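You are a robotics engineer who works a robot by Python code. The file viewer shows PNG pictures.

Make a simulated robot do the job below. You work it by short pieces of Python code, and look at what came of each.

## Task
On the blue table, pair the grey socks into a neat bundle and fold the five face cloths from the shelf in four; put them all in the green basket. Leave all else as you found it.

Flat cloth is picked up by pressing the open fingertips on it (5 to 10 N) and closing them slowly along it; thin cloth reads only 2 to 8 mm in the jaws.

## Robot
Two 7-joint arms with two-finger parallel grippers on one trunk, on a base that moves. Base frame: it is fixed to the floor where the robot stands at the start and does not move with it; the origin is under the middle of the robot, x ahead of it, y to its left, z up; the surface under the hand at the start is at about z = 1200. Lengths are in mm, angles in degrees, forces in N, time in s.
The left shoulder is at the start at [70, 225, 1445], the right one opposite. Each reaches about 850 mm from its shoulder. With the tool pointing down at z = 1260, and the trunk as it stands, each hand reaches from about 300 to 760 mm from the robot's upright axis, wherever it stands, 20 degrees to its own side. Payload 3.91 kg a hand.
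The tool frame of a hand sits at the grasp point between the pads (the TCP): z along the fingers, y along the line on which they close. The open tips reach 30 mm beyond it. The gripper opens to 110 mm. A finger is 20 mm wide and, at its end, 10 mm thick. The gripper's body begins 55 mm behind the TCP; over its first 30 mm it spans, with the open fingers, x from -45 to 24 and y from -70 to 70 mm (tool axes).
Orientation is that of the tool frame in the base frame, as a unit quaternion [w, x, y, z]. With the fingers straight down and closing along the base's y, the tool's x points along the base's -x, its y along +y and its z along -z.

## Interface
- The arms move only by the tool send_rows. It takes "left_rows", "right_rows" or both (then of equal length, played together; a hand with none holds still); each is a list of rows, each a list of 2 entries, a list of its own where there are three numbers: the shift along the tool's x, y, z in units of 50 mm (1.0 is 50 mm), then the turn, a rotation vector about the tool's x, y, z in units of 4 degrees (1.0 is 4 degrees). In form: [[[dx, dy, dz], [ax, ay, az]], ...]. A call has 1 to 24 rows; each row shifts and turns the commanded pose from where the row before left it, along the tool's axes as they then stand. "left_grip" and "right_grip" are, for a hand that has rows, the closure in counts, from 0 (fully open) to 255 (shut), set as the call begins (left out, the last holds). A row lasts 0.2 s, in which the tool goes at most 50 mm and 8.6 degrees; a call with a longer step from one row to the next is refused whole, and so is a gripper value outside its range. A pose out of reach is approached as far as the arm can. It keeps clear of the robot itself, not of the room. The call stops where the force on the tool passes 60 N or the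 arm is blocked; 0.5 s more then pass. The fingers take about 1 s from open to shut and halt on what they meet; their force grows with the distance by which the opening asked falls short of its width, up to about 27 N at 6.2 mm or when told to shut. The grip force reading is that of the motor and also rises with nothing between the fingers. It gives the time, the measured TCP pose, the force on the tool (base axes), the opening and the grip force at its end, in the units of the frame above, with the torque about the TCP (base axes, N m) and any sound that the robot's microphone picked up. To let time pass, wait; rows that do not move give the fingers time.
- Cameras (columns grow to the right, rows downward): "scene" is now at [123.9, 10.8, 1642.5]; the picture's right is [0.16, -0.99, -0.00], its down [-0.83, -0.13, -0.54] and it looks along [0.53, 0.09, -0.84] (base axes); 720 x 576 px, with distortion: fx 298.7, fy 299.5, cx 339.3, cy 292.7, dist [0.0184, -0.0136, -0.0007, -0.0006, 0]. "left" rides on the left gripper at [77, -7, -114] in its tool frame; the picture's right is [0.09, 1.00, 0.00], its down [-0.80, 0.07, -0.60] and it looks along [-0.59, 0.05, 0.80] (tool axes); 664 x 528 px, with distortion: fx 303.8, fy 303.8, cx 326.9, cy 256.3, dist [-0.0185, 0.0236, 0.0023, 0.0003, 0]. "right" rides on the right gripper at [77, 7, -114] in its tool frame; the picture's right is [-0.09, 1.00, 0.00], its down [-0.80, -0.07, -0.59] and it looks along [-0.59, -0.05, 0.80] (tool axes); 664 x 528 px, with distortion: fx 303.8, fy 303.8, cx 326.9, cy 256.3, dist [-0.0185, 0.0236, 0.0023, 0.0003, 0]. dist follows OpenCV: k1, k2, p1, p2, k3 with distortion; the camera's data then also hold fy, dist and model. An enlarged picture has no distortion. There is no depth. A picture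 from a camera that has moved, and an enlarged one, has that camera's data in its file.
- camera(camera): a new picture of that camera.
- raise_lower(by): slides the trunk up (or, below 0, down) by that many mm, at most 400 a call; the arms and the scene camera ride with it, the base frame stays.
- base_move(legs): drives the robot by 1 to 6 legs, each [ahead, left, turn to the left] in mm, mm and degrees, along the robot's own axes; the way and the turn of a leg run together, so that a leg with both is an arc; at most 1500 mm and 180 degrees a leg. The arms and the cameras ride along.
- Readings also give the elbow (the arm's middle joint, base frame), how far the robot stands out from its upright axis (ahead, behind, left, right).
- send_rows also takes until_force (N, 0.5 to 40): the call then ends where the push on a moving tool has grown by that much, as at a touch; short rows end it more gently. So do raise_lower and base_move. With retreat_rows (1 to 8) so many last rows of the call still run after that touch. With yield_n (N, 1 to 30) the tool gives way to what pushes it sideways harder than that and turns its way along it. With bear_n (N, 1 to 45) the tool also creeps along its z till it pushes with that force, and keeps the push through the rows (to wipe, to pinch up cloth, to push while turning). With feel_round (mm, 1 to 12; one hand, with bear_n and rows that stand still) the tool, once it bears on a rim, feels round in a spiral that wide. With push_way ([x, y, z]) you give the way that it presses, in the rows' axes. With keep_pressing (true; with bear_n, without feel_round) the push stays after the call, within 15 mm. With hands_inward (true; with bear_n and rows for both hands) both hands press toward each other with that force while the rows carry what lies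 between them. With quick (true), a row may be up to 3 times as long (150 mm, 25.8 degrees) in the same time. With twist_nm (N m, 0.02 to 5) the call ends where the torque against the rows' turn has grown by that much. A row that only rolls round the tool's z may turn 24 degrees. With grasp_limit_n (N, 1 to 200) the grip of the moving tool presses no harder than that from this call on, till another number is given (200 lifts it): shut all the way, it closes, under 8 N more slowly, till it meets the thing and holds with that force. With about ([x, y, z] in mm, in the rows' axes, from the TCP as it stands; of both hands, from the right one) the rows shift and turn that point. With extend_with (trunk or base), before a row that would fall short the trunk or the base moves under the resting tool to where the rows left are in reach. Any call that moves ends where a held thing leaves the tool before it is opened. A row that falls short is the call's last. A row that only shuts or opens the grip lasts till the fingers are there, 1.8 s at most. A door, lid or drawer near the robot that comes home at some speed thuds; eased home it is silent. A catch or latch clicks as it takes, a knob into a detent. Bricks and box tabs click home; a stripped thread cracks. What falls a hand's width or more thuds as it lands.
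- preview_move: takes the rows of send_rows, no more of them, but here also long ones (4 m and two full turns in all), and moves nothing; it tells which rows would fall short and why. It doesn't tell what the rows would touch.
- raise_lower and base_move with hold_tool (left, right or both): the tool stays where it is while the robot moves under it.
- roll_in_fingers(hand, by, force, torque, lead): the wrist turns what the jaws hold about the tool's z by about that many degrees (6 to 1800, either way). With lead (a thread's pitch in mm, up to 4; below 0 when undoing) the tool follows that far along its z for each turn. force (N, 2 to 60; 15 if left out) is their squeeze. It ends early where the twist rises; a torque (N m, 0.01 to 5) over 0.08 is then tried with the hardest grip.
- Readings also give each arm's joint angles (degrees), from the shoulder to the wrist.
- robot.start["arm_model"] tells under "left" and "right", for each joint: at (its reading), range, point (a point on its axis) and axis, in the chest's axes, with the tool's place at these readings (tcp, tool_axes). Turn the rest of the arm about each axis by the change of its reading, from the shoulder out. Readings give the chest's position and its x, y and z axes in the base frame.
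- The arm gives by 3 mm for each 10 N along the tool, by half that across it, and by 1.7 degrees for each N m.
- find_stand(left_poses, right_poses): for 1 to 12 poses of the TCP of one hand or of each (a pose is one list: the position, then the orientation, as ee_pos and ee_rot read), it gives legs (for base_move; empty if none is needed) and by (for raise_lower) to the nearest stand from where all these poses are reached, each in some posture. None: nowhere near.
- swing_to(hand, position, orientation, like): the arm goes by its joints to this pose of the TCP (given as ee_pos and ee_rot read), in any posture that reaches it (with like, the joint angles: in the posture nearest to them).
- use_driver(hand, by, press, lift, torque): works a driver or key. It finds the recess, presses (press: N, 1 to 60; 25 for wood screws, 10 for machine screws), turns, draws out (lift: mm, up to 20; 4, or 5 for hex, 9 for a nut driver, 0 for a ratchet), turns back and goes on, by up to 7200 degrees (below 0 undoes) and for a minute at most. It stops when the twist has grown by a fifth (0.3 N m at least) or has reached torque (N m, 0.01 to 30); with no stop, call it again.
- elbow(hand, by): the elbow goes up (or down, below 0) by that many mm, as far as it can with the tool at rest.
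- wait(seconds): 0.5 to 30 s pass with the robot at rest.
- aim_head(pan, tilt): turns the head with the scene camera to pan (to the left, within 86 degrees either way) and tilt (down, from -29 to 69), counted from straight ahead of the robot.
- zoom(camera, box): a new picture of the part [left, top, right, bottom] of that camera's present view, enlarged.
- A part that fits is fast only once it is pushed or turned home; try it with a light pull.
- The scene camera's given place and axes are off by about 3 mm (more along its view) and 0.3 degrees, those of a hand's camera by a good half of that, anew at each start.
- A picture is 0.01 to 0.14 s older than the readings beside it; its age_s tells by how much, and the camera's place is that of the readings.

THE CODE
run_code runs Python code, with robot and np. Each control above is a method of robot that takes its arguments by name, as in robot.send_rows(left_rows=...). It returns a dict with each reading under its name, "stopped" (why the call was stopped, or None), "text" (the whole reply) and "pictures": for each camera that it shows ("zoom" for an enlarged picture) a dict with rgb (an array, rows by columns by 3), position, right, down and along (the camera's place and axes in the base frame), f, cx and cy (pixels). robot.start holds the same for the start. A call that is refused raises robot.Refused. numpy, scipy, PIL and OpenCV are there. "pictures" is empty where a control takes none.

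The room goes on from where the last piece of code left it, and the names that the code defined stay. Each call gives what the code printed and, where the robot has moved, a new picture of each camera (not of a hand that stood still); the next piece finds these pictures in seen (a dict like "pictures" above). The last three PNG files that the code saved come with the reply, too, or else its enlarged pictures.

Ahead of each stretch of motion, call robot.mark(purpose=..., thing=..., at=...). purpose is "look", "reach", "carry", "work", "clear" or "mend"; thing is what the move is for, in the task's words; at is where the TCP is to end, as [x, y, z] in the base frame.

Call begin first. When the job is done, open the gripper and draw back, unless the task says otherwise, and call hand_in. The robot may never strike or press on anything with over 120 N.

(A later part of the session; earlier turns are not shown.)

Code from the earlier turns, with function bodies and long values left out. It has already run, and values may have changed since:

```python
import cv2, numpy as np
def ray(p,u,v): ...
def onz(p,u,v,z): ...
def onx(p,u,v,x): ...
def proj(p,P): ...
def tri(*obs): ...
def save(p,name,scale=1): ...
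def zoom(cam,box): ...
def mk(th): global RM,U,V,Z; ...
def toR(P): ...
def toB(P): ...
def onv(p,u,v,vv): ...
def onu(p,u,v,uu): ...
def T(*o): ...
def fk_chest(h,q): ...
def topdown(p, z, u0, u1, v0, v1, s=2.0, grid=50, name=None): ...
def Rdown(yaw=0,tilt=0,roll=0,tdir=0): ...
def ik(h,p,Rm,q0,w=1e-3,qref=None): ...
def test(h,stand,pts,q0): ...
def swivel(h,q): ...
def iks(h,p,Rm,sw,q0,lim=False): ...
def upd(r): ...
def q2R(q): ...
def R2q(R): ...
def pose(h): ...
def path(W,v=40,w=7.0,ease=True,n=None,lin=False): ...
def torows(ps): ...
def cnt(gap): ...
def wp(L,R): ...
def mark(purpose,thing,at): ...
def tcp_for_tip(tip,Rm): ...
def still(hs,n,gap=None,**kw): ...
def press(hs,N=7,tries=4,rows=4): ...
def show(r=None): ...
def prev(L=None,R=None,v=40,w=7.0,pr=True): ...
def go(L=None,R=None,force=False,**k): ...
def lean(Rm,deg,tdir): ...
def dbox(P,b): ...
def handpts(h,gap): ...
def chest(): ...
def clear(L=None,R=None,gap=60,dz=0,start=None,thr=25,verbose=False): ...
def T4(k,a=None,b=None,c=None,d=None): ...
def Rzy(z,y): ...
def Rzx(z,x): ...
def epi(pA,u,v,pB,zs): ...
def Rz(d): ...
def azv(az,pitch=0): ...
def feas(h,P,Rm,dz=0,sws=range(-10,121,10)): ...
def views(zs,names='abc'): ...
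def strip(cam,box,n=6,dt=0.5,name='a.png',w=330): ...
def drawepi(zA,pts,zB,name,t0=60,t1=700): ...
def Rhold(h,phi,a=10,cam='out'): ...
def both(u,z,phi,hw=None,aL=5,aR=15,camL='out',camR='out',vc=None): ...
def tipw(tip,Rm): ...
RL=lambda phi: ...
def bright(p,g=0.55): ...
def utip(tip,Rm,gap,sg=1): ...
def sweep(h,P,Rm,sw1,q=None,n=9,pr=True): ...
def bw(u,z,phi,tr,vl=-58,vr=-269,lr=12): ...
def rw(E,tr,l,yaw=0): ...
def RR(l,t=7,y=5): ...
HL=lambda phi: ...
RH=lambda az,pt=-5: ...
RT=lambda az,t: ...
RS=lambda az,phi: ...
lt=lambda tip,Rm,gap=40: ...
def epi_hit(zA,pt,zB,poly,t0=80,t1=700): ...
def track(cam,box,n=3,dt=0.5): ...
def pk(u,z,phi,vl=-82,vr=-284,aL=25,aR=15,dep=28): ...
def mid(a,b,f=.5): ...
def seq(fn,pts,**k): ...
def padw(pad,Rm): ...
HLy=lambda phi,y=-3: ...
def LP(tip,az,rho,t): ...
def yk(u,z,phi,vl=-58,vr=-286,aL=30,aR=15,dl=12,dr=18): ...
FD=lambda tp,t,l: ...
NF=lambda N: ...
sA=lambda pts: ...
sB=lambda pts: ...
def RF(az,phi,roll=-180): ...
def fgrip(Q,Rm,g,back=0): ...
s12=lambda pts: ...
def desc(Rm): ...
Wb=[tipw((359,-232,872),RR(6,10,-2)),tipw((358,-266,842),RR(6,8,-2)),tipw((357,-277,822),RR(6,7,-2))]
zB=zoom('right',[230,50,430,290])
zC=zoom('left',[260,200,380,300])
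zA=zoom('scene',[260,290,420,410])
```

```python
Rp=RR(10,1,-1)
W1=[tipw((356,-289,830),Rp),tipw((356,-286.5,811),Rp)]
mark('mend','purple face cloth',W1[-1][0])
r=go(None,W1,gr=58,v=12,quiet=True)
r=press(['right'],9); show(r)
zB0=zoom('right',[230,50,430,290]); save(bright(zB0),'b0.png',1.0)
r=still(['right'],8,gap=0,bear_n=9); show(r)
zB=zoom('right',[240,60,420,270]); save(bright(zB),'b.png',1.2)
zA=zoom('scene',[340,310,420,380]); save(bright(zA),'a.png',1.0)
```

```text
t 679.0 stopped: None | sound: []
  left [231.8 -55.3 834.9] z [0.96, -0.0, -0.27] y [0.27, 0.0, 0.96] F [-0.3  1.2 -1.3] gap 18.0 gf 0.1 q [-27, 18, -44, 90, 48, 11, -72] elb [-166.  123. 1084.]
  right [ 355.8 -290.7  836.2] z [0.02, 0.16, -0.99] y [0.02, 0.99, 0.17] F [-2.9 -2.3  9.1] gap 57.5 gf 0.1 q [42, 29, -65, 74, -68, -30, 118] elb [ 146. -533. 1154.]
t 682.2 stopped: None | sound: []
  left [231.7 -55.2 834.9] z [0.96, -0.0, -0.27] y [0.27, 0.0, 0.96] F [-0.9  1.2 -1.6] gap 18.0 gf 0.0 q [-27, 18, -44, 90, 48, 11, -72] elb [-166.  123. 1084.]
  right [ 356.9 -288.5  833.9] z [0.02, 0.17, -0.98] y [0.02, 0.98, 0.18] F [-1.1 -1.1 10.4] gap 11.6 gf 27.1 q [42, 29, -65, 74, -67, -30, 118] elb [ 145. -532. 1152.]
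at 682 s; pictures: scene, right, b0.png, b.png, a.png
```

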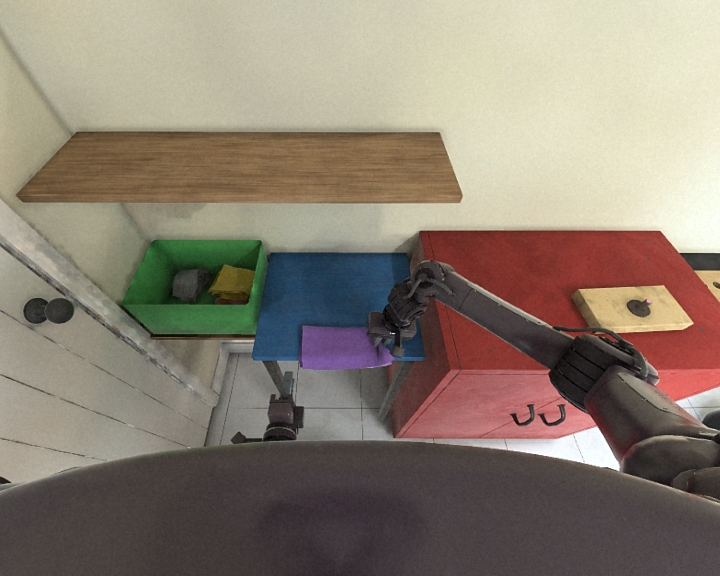

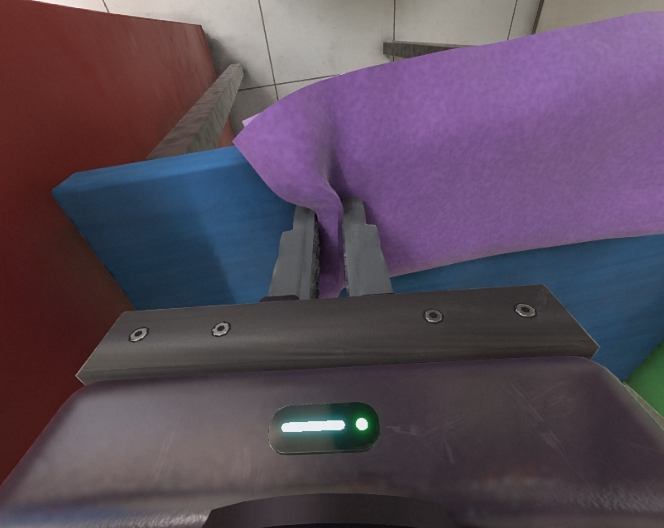

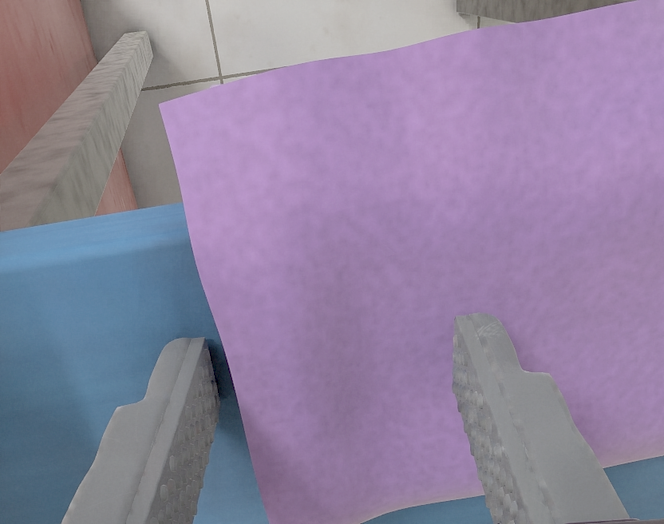

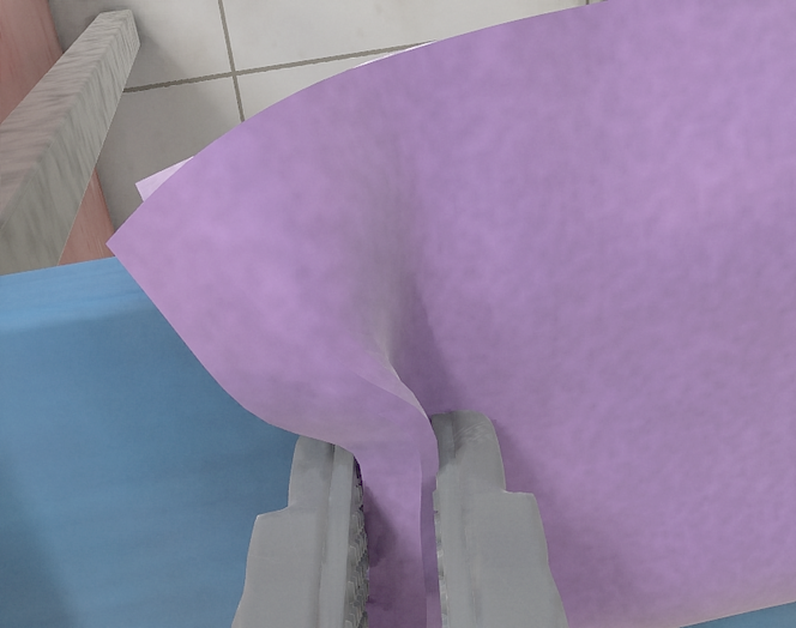

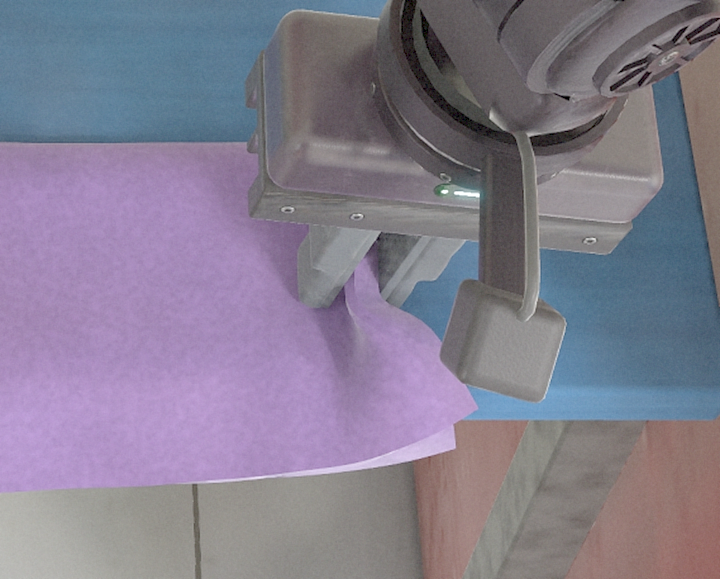

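```python
zA=zoom('scene',[260,290,420,410]); topdown(zA,807,270,470,-330,-10,s=3,grid=20,name='td.png')
mark('work','purple face cloth',(352,-114,858))
Wa=[tipw((356,-264,846),RR(8,6,-1)),tipw((354,-202,887),RR(6,11,-1)),tipw((352,-152,873),RR(4,12,-1))]
print(prev(None,Wa))
r=go(None,Wa,v=17)
zB=zoom('right',[180,0,540,300]); save(bright(zB),'b.png',1.2)
zA=zoom('scene',[285,300,385,385]); save(bright(zA),'a.png',1.2)
```

```text
True
t 685.1 stopped: None | sound: []
  left [232.  -54.7 834.7] z [0.96, 0.0, -0.27] y [0.27, 0.0, 0.96] F [-0.8  1.  -2. ] gap 18.0 gf 0.1 q [-27, 18, -44, 90, 48, 11, -72] elb [-166.  124. 1084.]
  right [ 345.4 -154.1  898.5] z [0.21, 0.07, -0.98] y [0.02, 1.0, 0.08] F [ 0.7 -1.1 -0.9] gap 5.1 gf 27.2 q [47, 12, -68, 79, -75, -51, 140] elb [ 176. -447. 1149.]
at 685 s; pictures: scene, right, td.png, b.png, a.png
```

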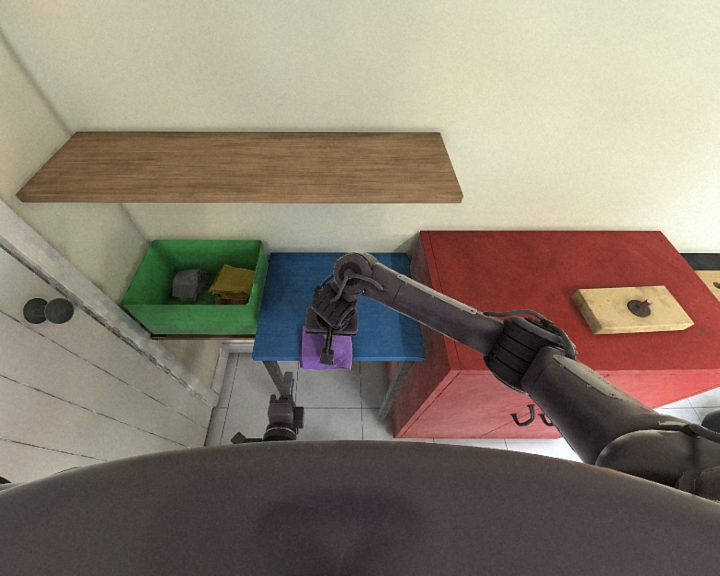

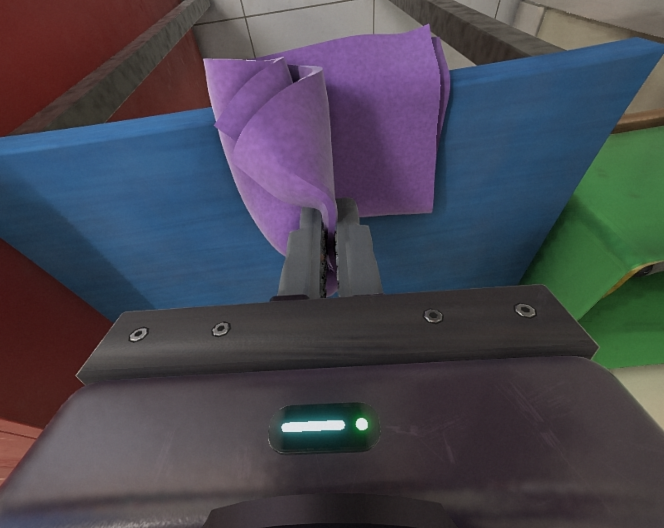

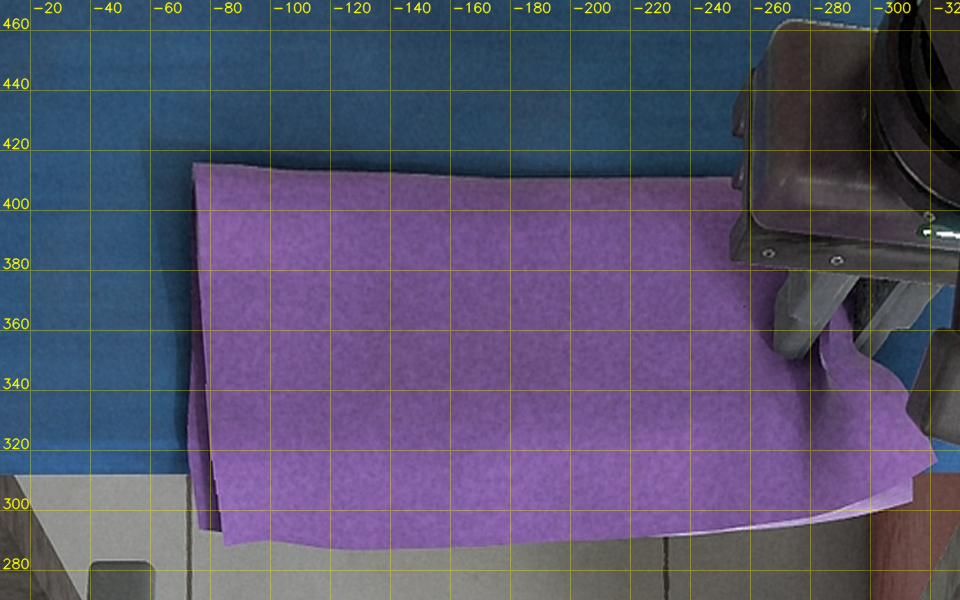

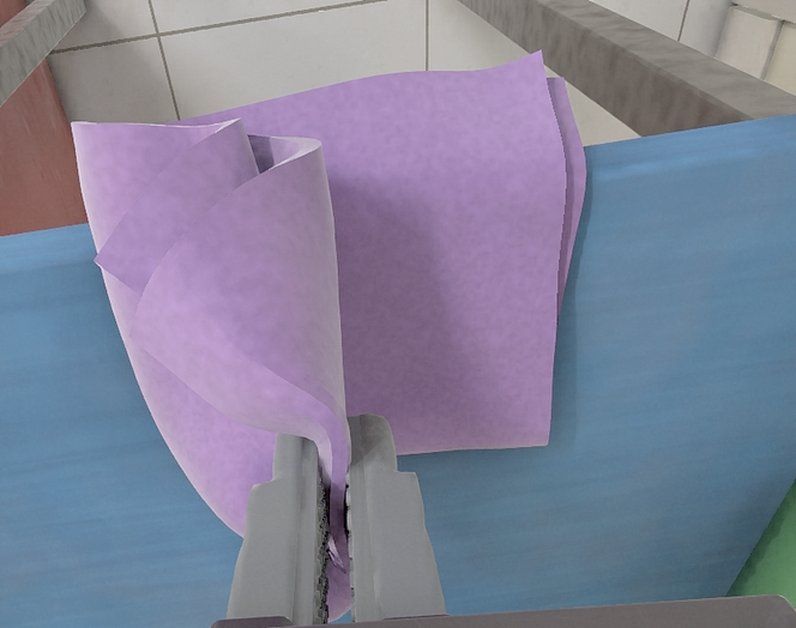

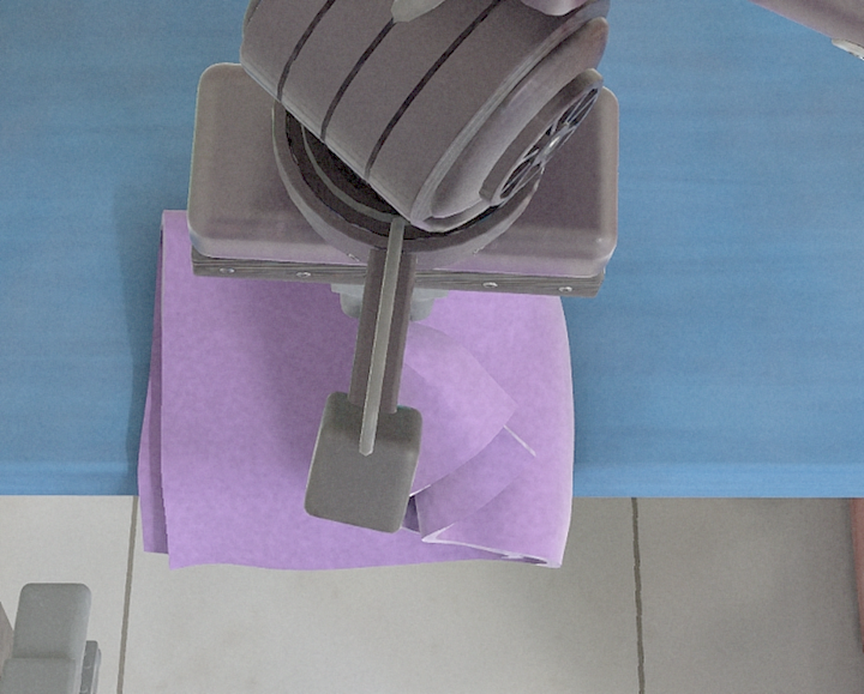

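```python
Wl=[tipw((351,-118,850),RR(1,12,-1)),tipw((351,-97,830),RR(-2,12,-1))]
print(prev(None,Wl))
r=go(None,Wl,v=12)
zB=zoom('right',[120,0,480,300]); save(bright(zB),'b.png',1.2)
zA=zoom('scene',[275,300,375,385]); save(bright(zA),'a.png',1.2)
zC=zoom('left',[240,100,460,290]); save(bright(zC),'c.png',1.2)
```

```text
True
t 687.3 stopped: None | sound: []
  left [232.  -54.4 834.6] z [0.96, 0.0, -0.27] y [0.27, 0.0, 0.96] F [-0.5  1.  -1.6] gap 18.0 gf 0.1 q [-27, 18, -44, 90, 48, 11, -72] elb [-166.  124. 1083.]
  right [345.  -96.  858.3] z [0.21, -0.04, -0.98] y [0.02, 1.0, -0.03] F [ 0.2 -0.9  1.1] gap 5.1 gf 27.1 q [49, -4, -76, 58, -69, -53, 136] elb [ 183. -366. 1155.]
at 687 s; pictures: scene, right, b.png, a.png, c.png
```

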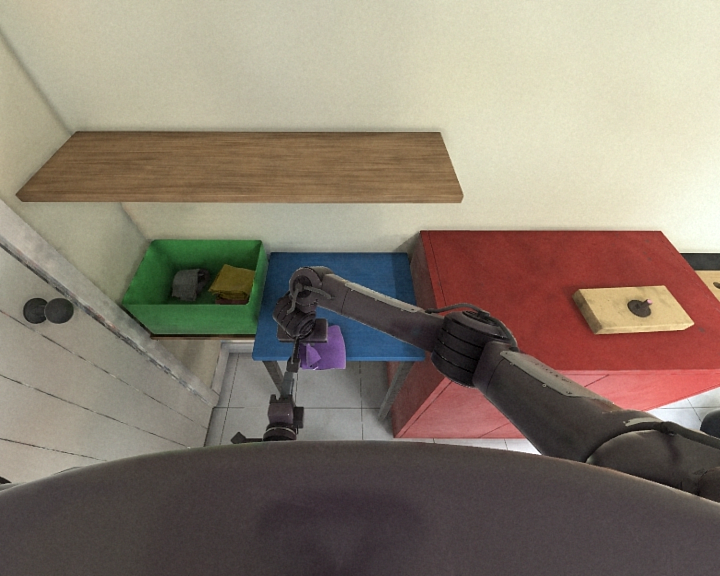

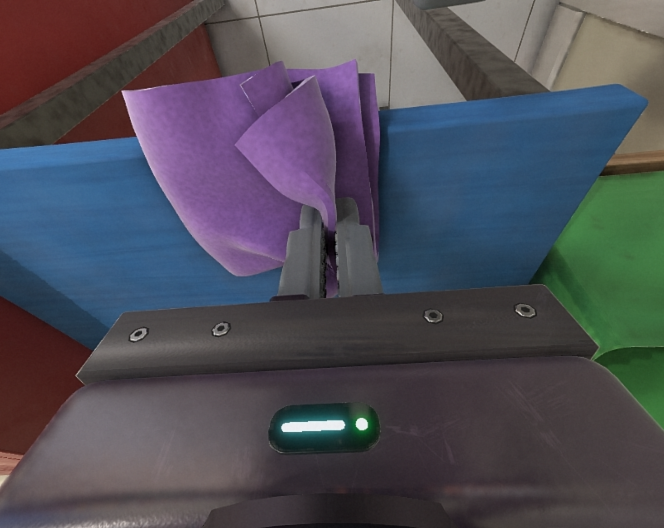

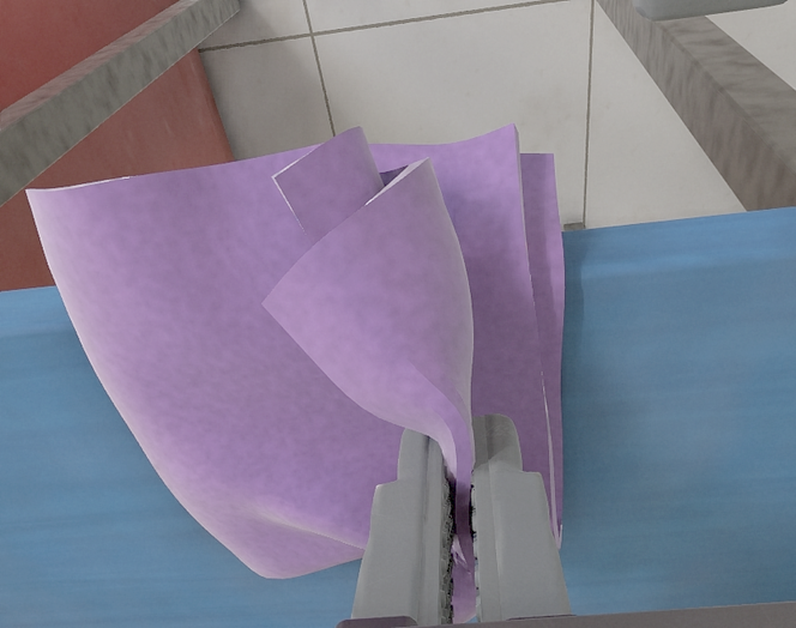

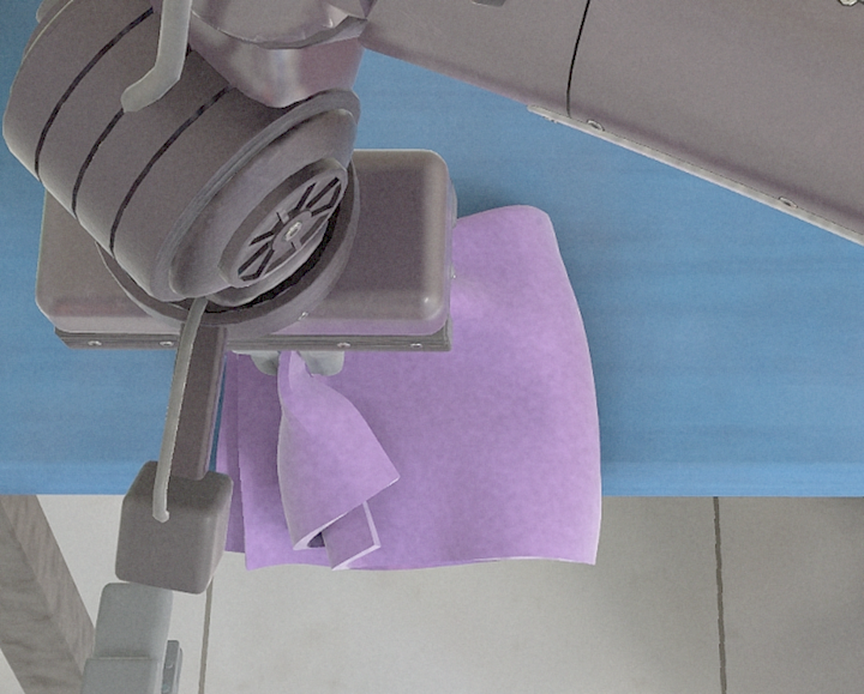

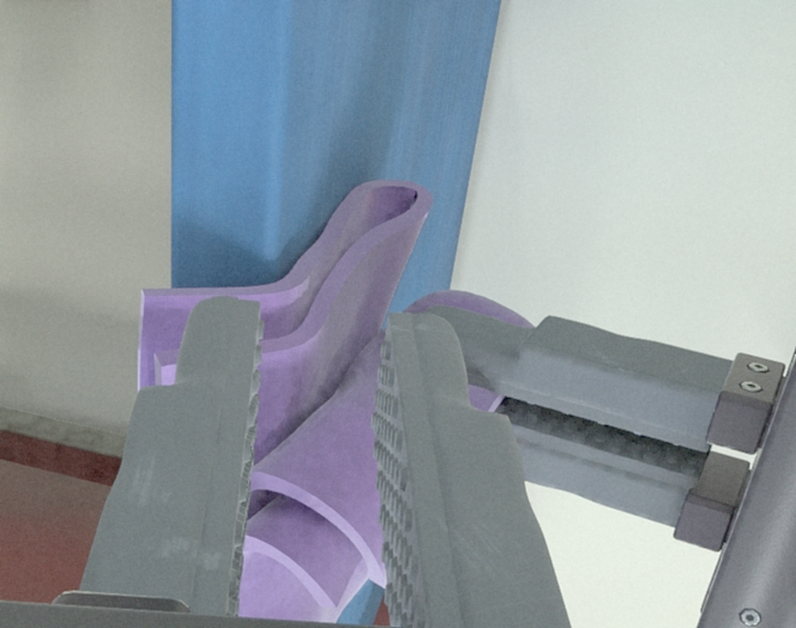

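```python
mark('clear','purple face cloth',(350,-110,930))
Wo=[tipw((351,-85,831),RR(-2,12,-1)),tipw((351,-70,838),RR(-2,12,-1)),tipw((351,-66,862),RR(0,12,-1)),tipw((356,-100,902),RR(5,18,-1))]
print(prev(None,Wo))
r=go(None,Wo[:1],gr=46,n=3,quiet=True)
r=go(None,Wo[1:],v=16)
zB=zoom('right',[160,20,500,300]); save(bright(zB),'b.png',1.2)
zA=zoom('scene',[275,300,375,385]); save(bright(zA),'a.png',1.2)
zC=zoom('left',[240,100,460,290]); save(bright(zC),'c.png',1.2)
```

```text
True
t 690.6 stopped: None | sound: []
  left [232.2 -54.5 834.7] z [0.96, 0.0, -0.27] y [0.27, 0.0, 0.96] F [-0.4  0.9 -1.9] gap 18.0 gf 0.1 q [-27, 18, -44, 90, 48, 11, -72] elb [-166.  123. 1084.]
  right [ 346.1 -102.4  931.3] z [0.31, 0.08, -0.95] y [0.01, 1.0, 0.09] F [-0.8  1.9 -0.7] gap 45.9 gf 0.1 q [49, 5, -70, 79, -76, -57, 145] elb [ 187. -412. 1157.]
at 691 s; pictures: scene, right, b.png, a.png, c.png
```

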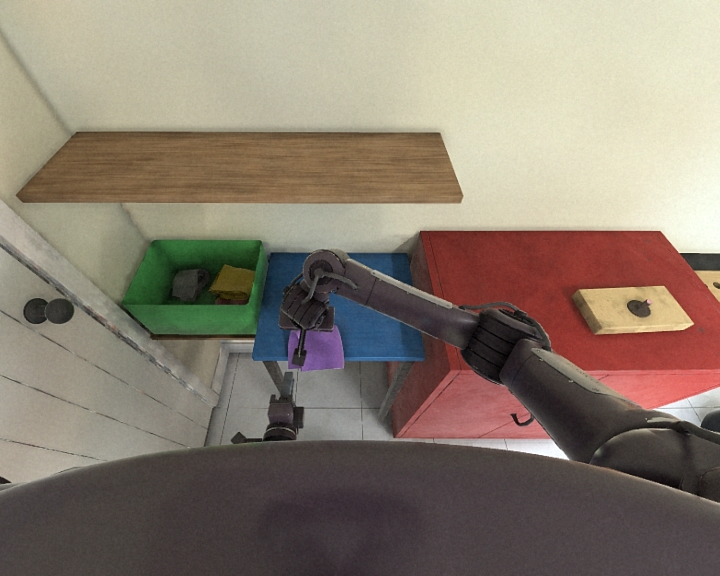

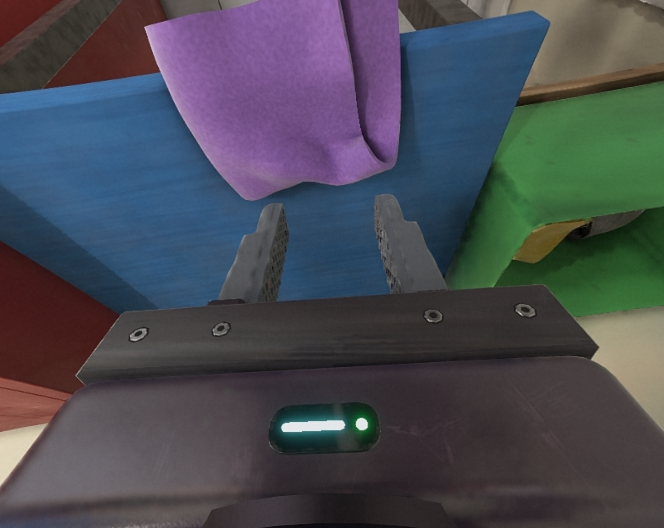

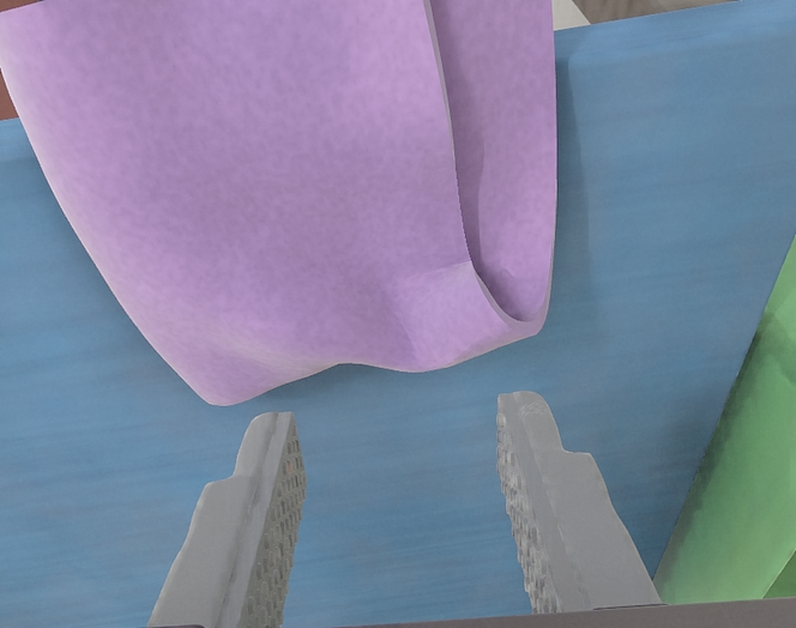

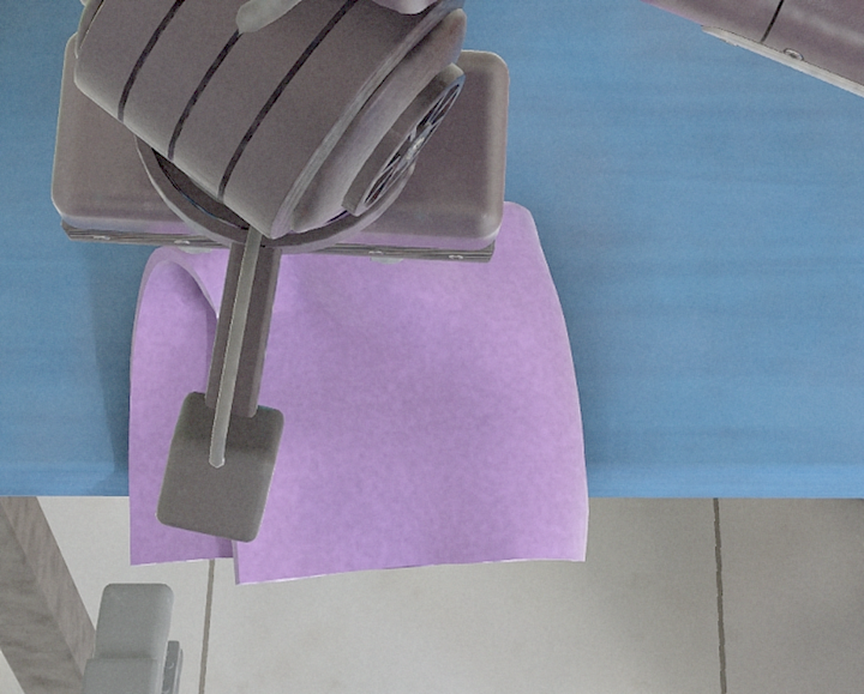

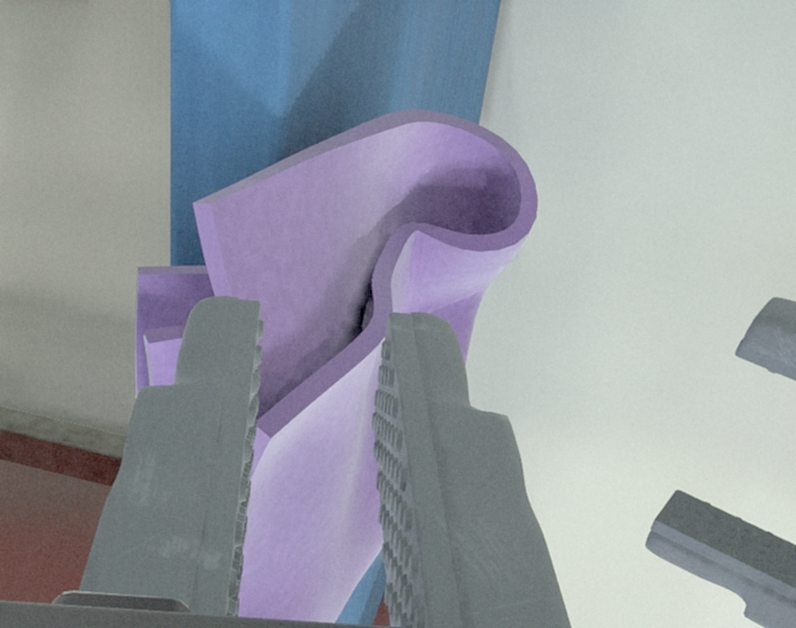

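```python
zB1=zoom('right',[130,0,430,120]); save(bright(zB1),'b1.png',1.2)
print('3rd',T((zA,131/1.2,564/1.2),(zC,194/1.2,204/1.2)))
print('top',T((zA,238/1.2,584/1.2),(zC,265/1.2,432/1.2)))
for nm,p_,z in (('1st',(137,268),799),('2nd',(146,338),806)): print(nm,toR(onz(zC,p_[0]/1.2,p_[1]/1.2,z)).round(0))
pr_=seen['right']
for nm,p_,z in (('creaseN',(145,27),815),('farR',(250,199),822),('farM',(305,182),822),('farL',(393,168),828),('3rd edge',(401,80),812),('top edge',(355,90),818)): print(nm,toR(onz(pr_,*p_,z)).round(0))
topdown(zA,812,270,450,-230,-10,s=4,grid=20,name='td.png');
zA2=zoom('scene',[284,352,320,378]); save(bright(zA2),'a2.png',1.0)
```

```text
3rd (array([295.4, -44.4, 791.6]), [0.2, 0.2])
top (array([281.5, -81.7, 812.3]), [0.5, 0.5])
1st [254. -40. 799.]
2nd [241. -44. 806.]
creaseN [ 289. -181.  815.]
farR [ 410. -161.  822.]
farM [ 401. -113.  822.]
farL [395. -43. 828.]
3rd edge [337. -39. 812.]
top edge [336. -71. 818.]
at 691 s; pictures: b1.png, td.png, a2.png
```

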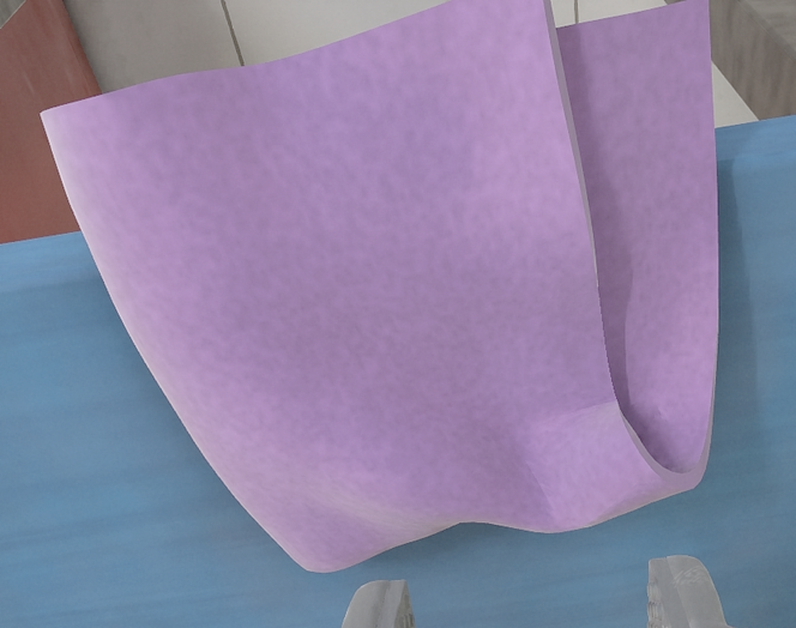

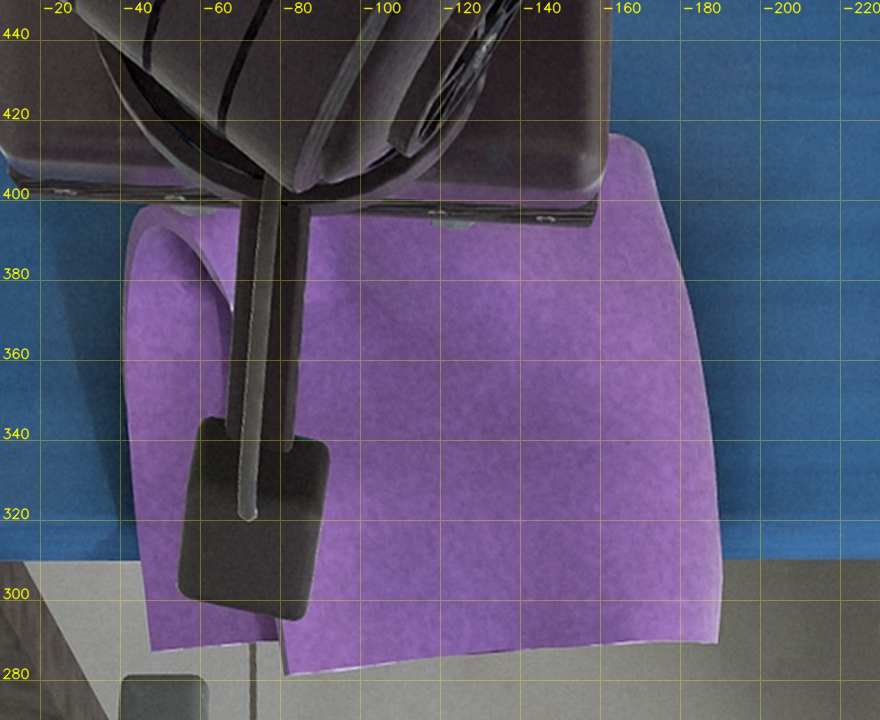

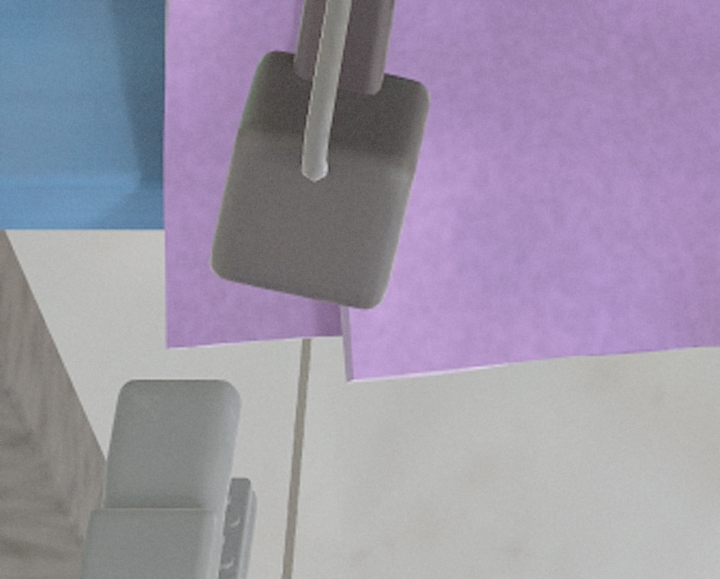

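```python
for p_ in ((137,268),(146,338)):
    o,r_=ray(zC,p_[0]/1.2,p_[1]/1.2); o2=toR(o); r2=toR(o+r_)-o2
    print([(o2+r2*(u-o2[0])/r2[0]).round(0) for u in (292,298,304)])
Rpk=[((335,-200,1010),RR(10,30,5)),((300,-300,1060),RR(12,45,15))]
Lpk=[((230,-80,880),HL(78)),((234,-99,905),HL(80))]
print(prev(Lpk,Rpk)); clear(Lpk,Rpk,gap=66,thr=40)
print(prev(Lpk+[((286,-99,905),HL(80))],None))
clear([((286,-99,805),HL(80))],[((300,-300,960),Rpk[-1][1])],gap=66,dz=-100,start={'left':((234,-99,805),HL(80)),'right':((300,-300,961),Rpk[-1][1])},thr=60)
zK=zoom('scene',[190,245,275,325]); save(bright(zK),'k.png',1.2)
```

```text
[array([292., -58., 781.]), array([298., -60., 779.]), array([304., -63., 776.])]
[array([292., -72., 783.]), array([298., -76., 780.]), array([304., -79., 778.])]
True
left ikerr 0.0 N 10 j4min 90 j4max 102 j6min 12 end [-42.  -0. -28. 102.  25.  21. -96.] {}
right ikerr 0.0 N 10 j4min 78 j4max 138 j6min -61 end [ 69.  60. -94. 138. -43. -61. 128.] {}
True
left ikerr 0.0 N 3 j4min 97 j4max 99 j6min 11 end [-27.   8. -38.  97.  40.  11. -86.] {('fing', 'table'): (11, 2)}
right ikerr 0.1 N 3 j4min 138 j4max 138 j6min -63 end [ 55.  61. -80. 138. -42. -63. 120.] {}
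at 691 s; pictures: scene, k.png
```

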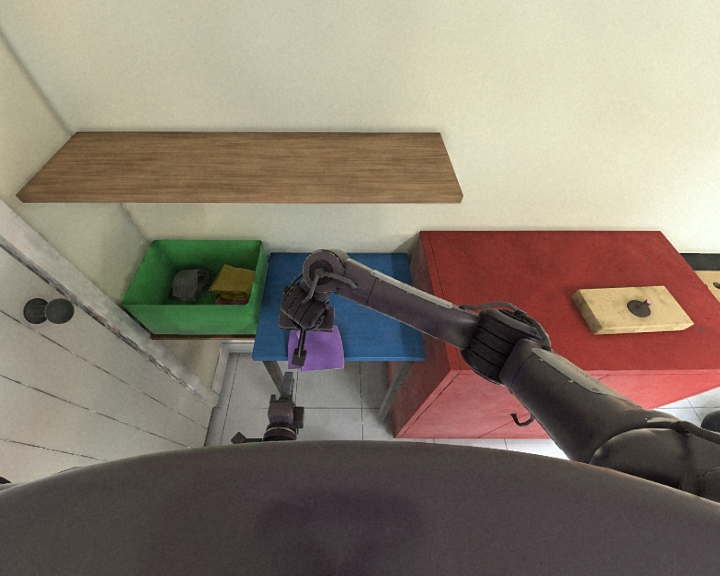

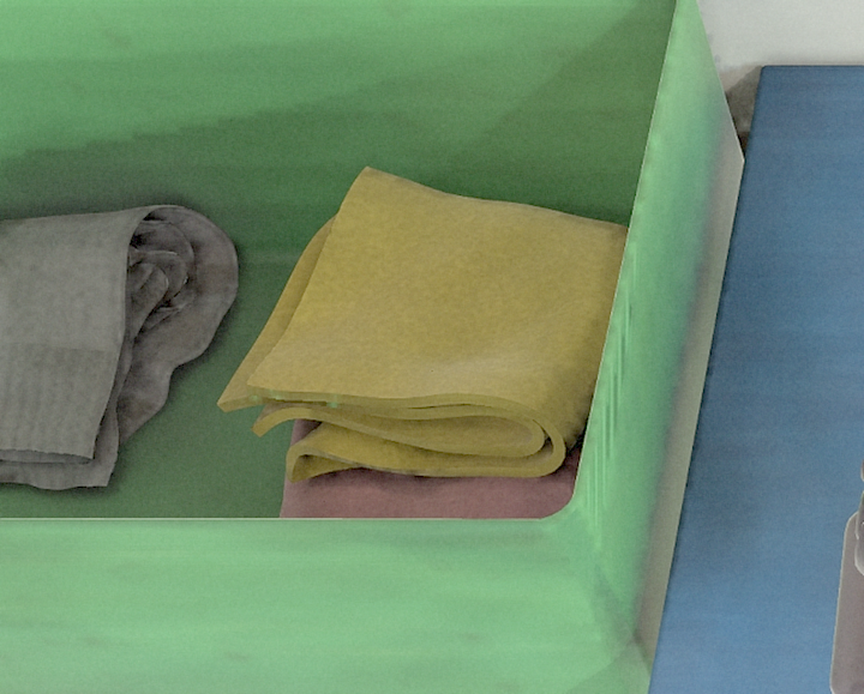

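```python
Rpk=[((340,-200,1000),RR(10,28,4)),((325,-300,1045),RR(12,40,10))]
Lpk=[((230,-80,878),HL(78)),((234,-99,904),HL(80))]
mark('reach','purple face cloth',(286,-99,806))
r=go(Lpk,Rpk,gl=68,v=28,quiet=True)
r=upd(robot.raise_lower(by=-100)); show(r); print(chest())
zC=zoom('left',[200,60,460,290]); save(bright(zC),'c.png',1.2)
q=proj(robot.camera(camera='scene')['pictures']['scene'],toB(np.array([[345,-115,810.]])))[0]
zA=zoom('scene',[q[0]-55,q[1]-45,q[0]+55,q[1]+50]); save(bright(zA),'a.png',1.2)
```

```text
t 695.4 stopped: None | sound: []
  left [ 233.6 -100.4  804.5] z [0.98, 0.0, -0.17] y [0.17, 0.0, 0.98] F [-0.4  2.2 -2.2] gap 67.7 gf 0.0 q [-28, 16, -49, 99, 52, 12, -81] elb [-173.  110.  984.]
  right [ 323.8 -300.7  944.2] z [0.64, 0.16, -0.75] y [-0.13, 0.99, 0.1] F [-0.6 -0.7  0. ] gap 45.9 gf 0.1 q [44, 56, -65, 132, -53, -57, 126] elb [  88. -645. 1124.]
[-113.4 -181.3 1248.4]
at 695 s; pictures: scene, right, left, c.png, a.png
```

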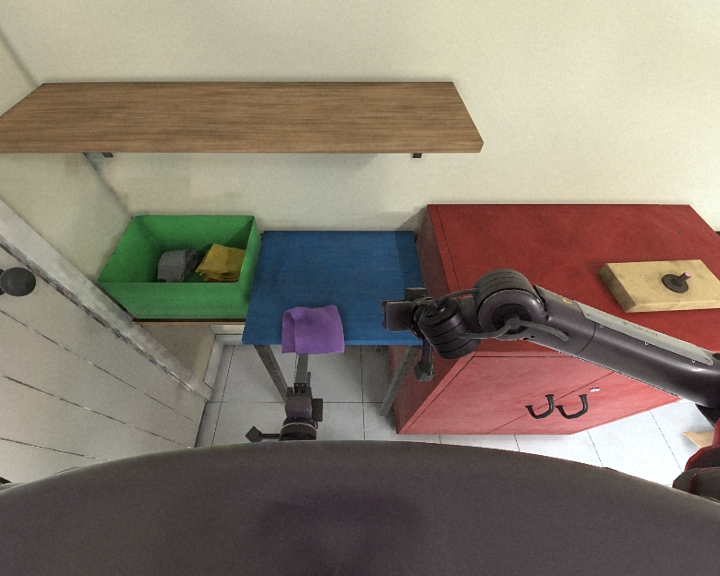

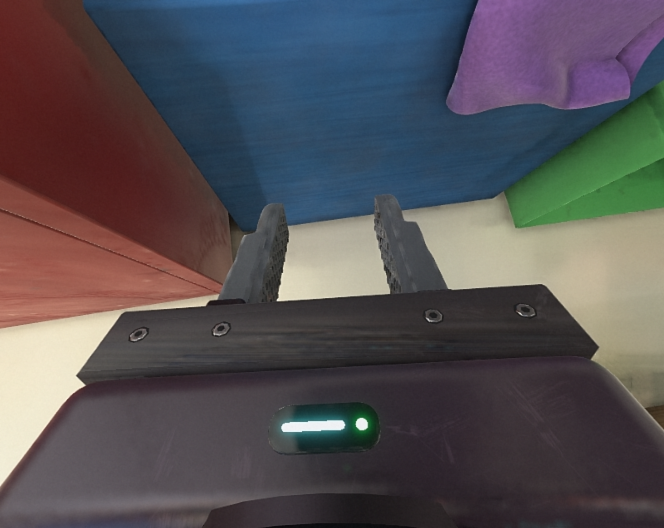

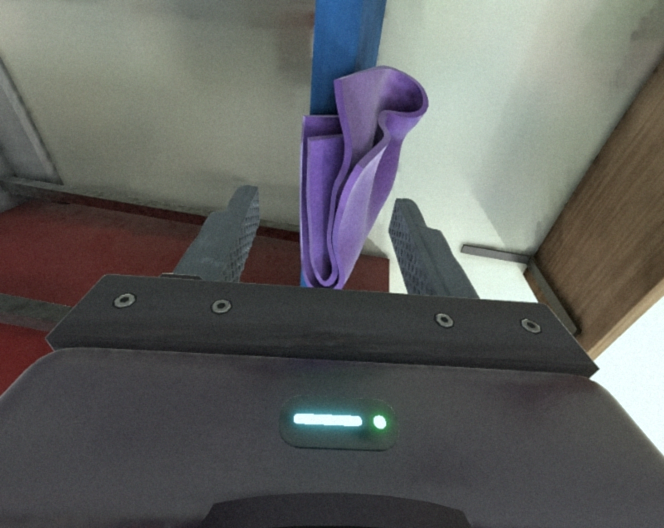

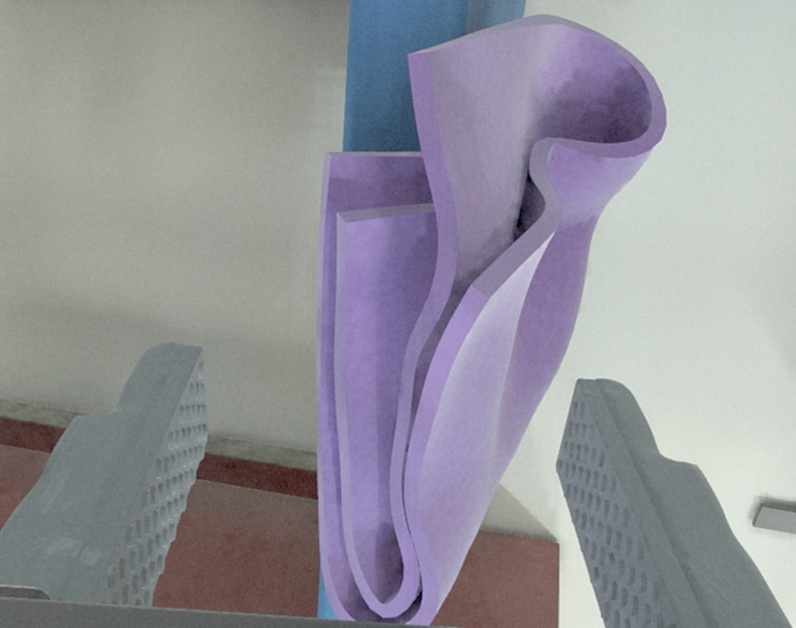

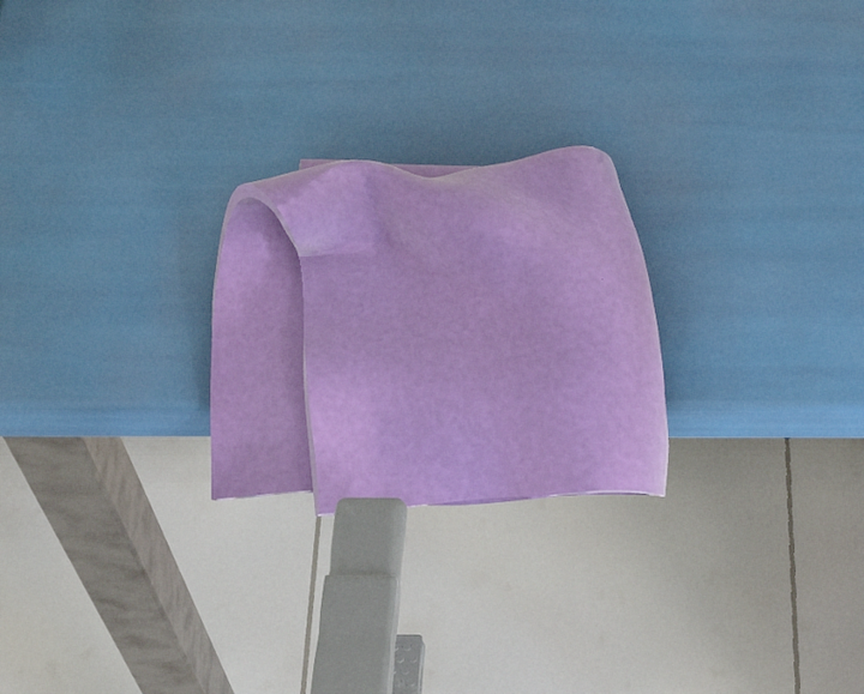

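```python
r=go([((285,-102,806),HL(80))],None,v=15,quiet=True)
r=go([((286,-102,811),HL(80))],None,gl=0,n=4,pad=3)
zC=zoom('left',[200,60,460,290]); save(bright(zC),'c.png',1.2)
zA=zoom('scene',[q[0]-55,q[1]-45,q[0]+55,q[1]+50]); save(bright(zA),'a.png',1.0)
Lc=[((288,-102,880),HL(79)),((350,10,988),HL(68)),((480,150,998),HL(56)),((555,180,960),HL(46)),((593,184,912),HL(37))]
Ld=[((566,184,893),HL(31)),((543,184,870),HL(27)),((531,184,854),HL(25))]
print(prev(Lc,None)); clear(Lc+Ld,None,gap=12,thr=50)
```

```text
t 699.3 stopped: None | sound: []
  left [ 285.8 -102.1  812.1] z [0.99, 0.0, -0.16] y [0.16, 0.0, 0.99] F [-0.1  1.3  0.4] gap 11.6 gf 26.8 q [-22, 14, -47, 97, 49, 8, -81] elb [-145.  102.  970.]
  right [ 323.8 -300.8  943.5] z [0.64, 0.16, -0.75] y [-0.13, 0.99, 0.1] F [-0.6 -0.7  0.1] gap 45.9 gf 0.0 q [44, 56, -65, 132, -53, -57, 126] elb [  88. -645. 1124.]
True
left ikerr 0.0 N 24 j4min 65 j4max 135 j6min -73 end [ 28.   7.  19.  69. -21. -73. -89.] {('fing', 'table'): (6, 0), ('fing', 'bF'): (41, 23), ('body', 'bF'): (15, 23), ('wrist', 'shelf'): (43, 18)}
at 699 s; pictures: scene, left, c.png, a.png
```

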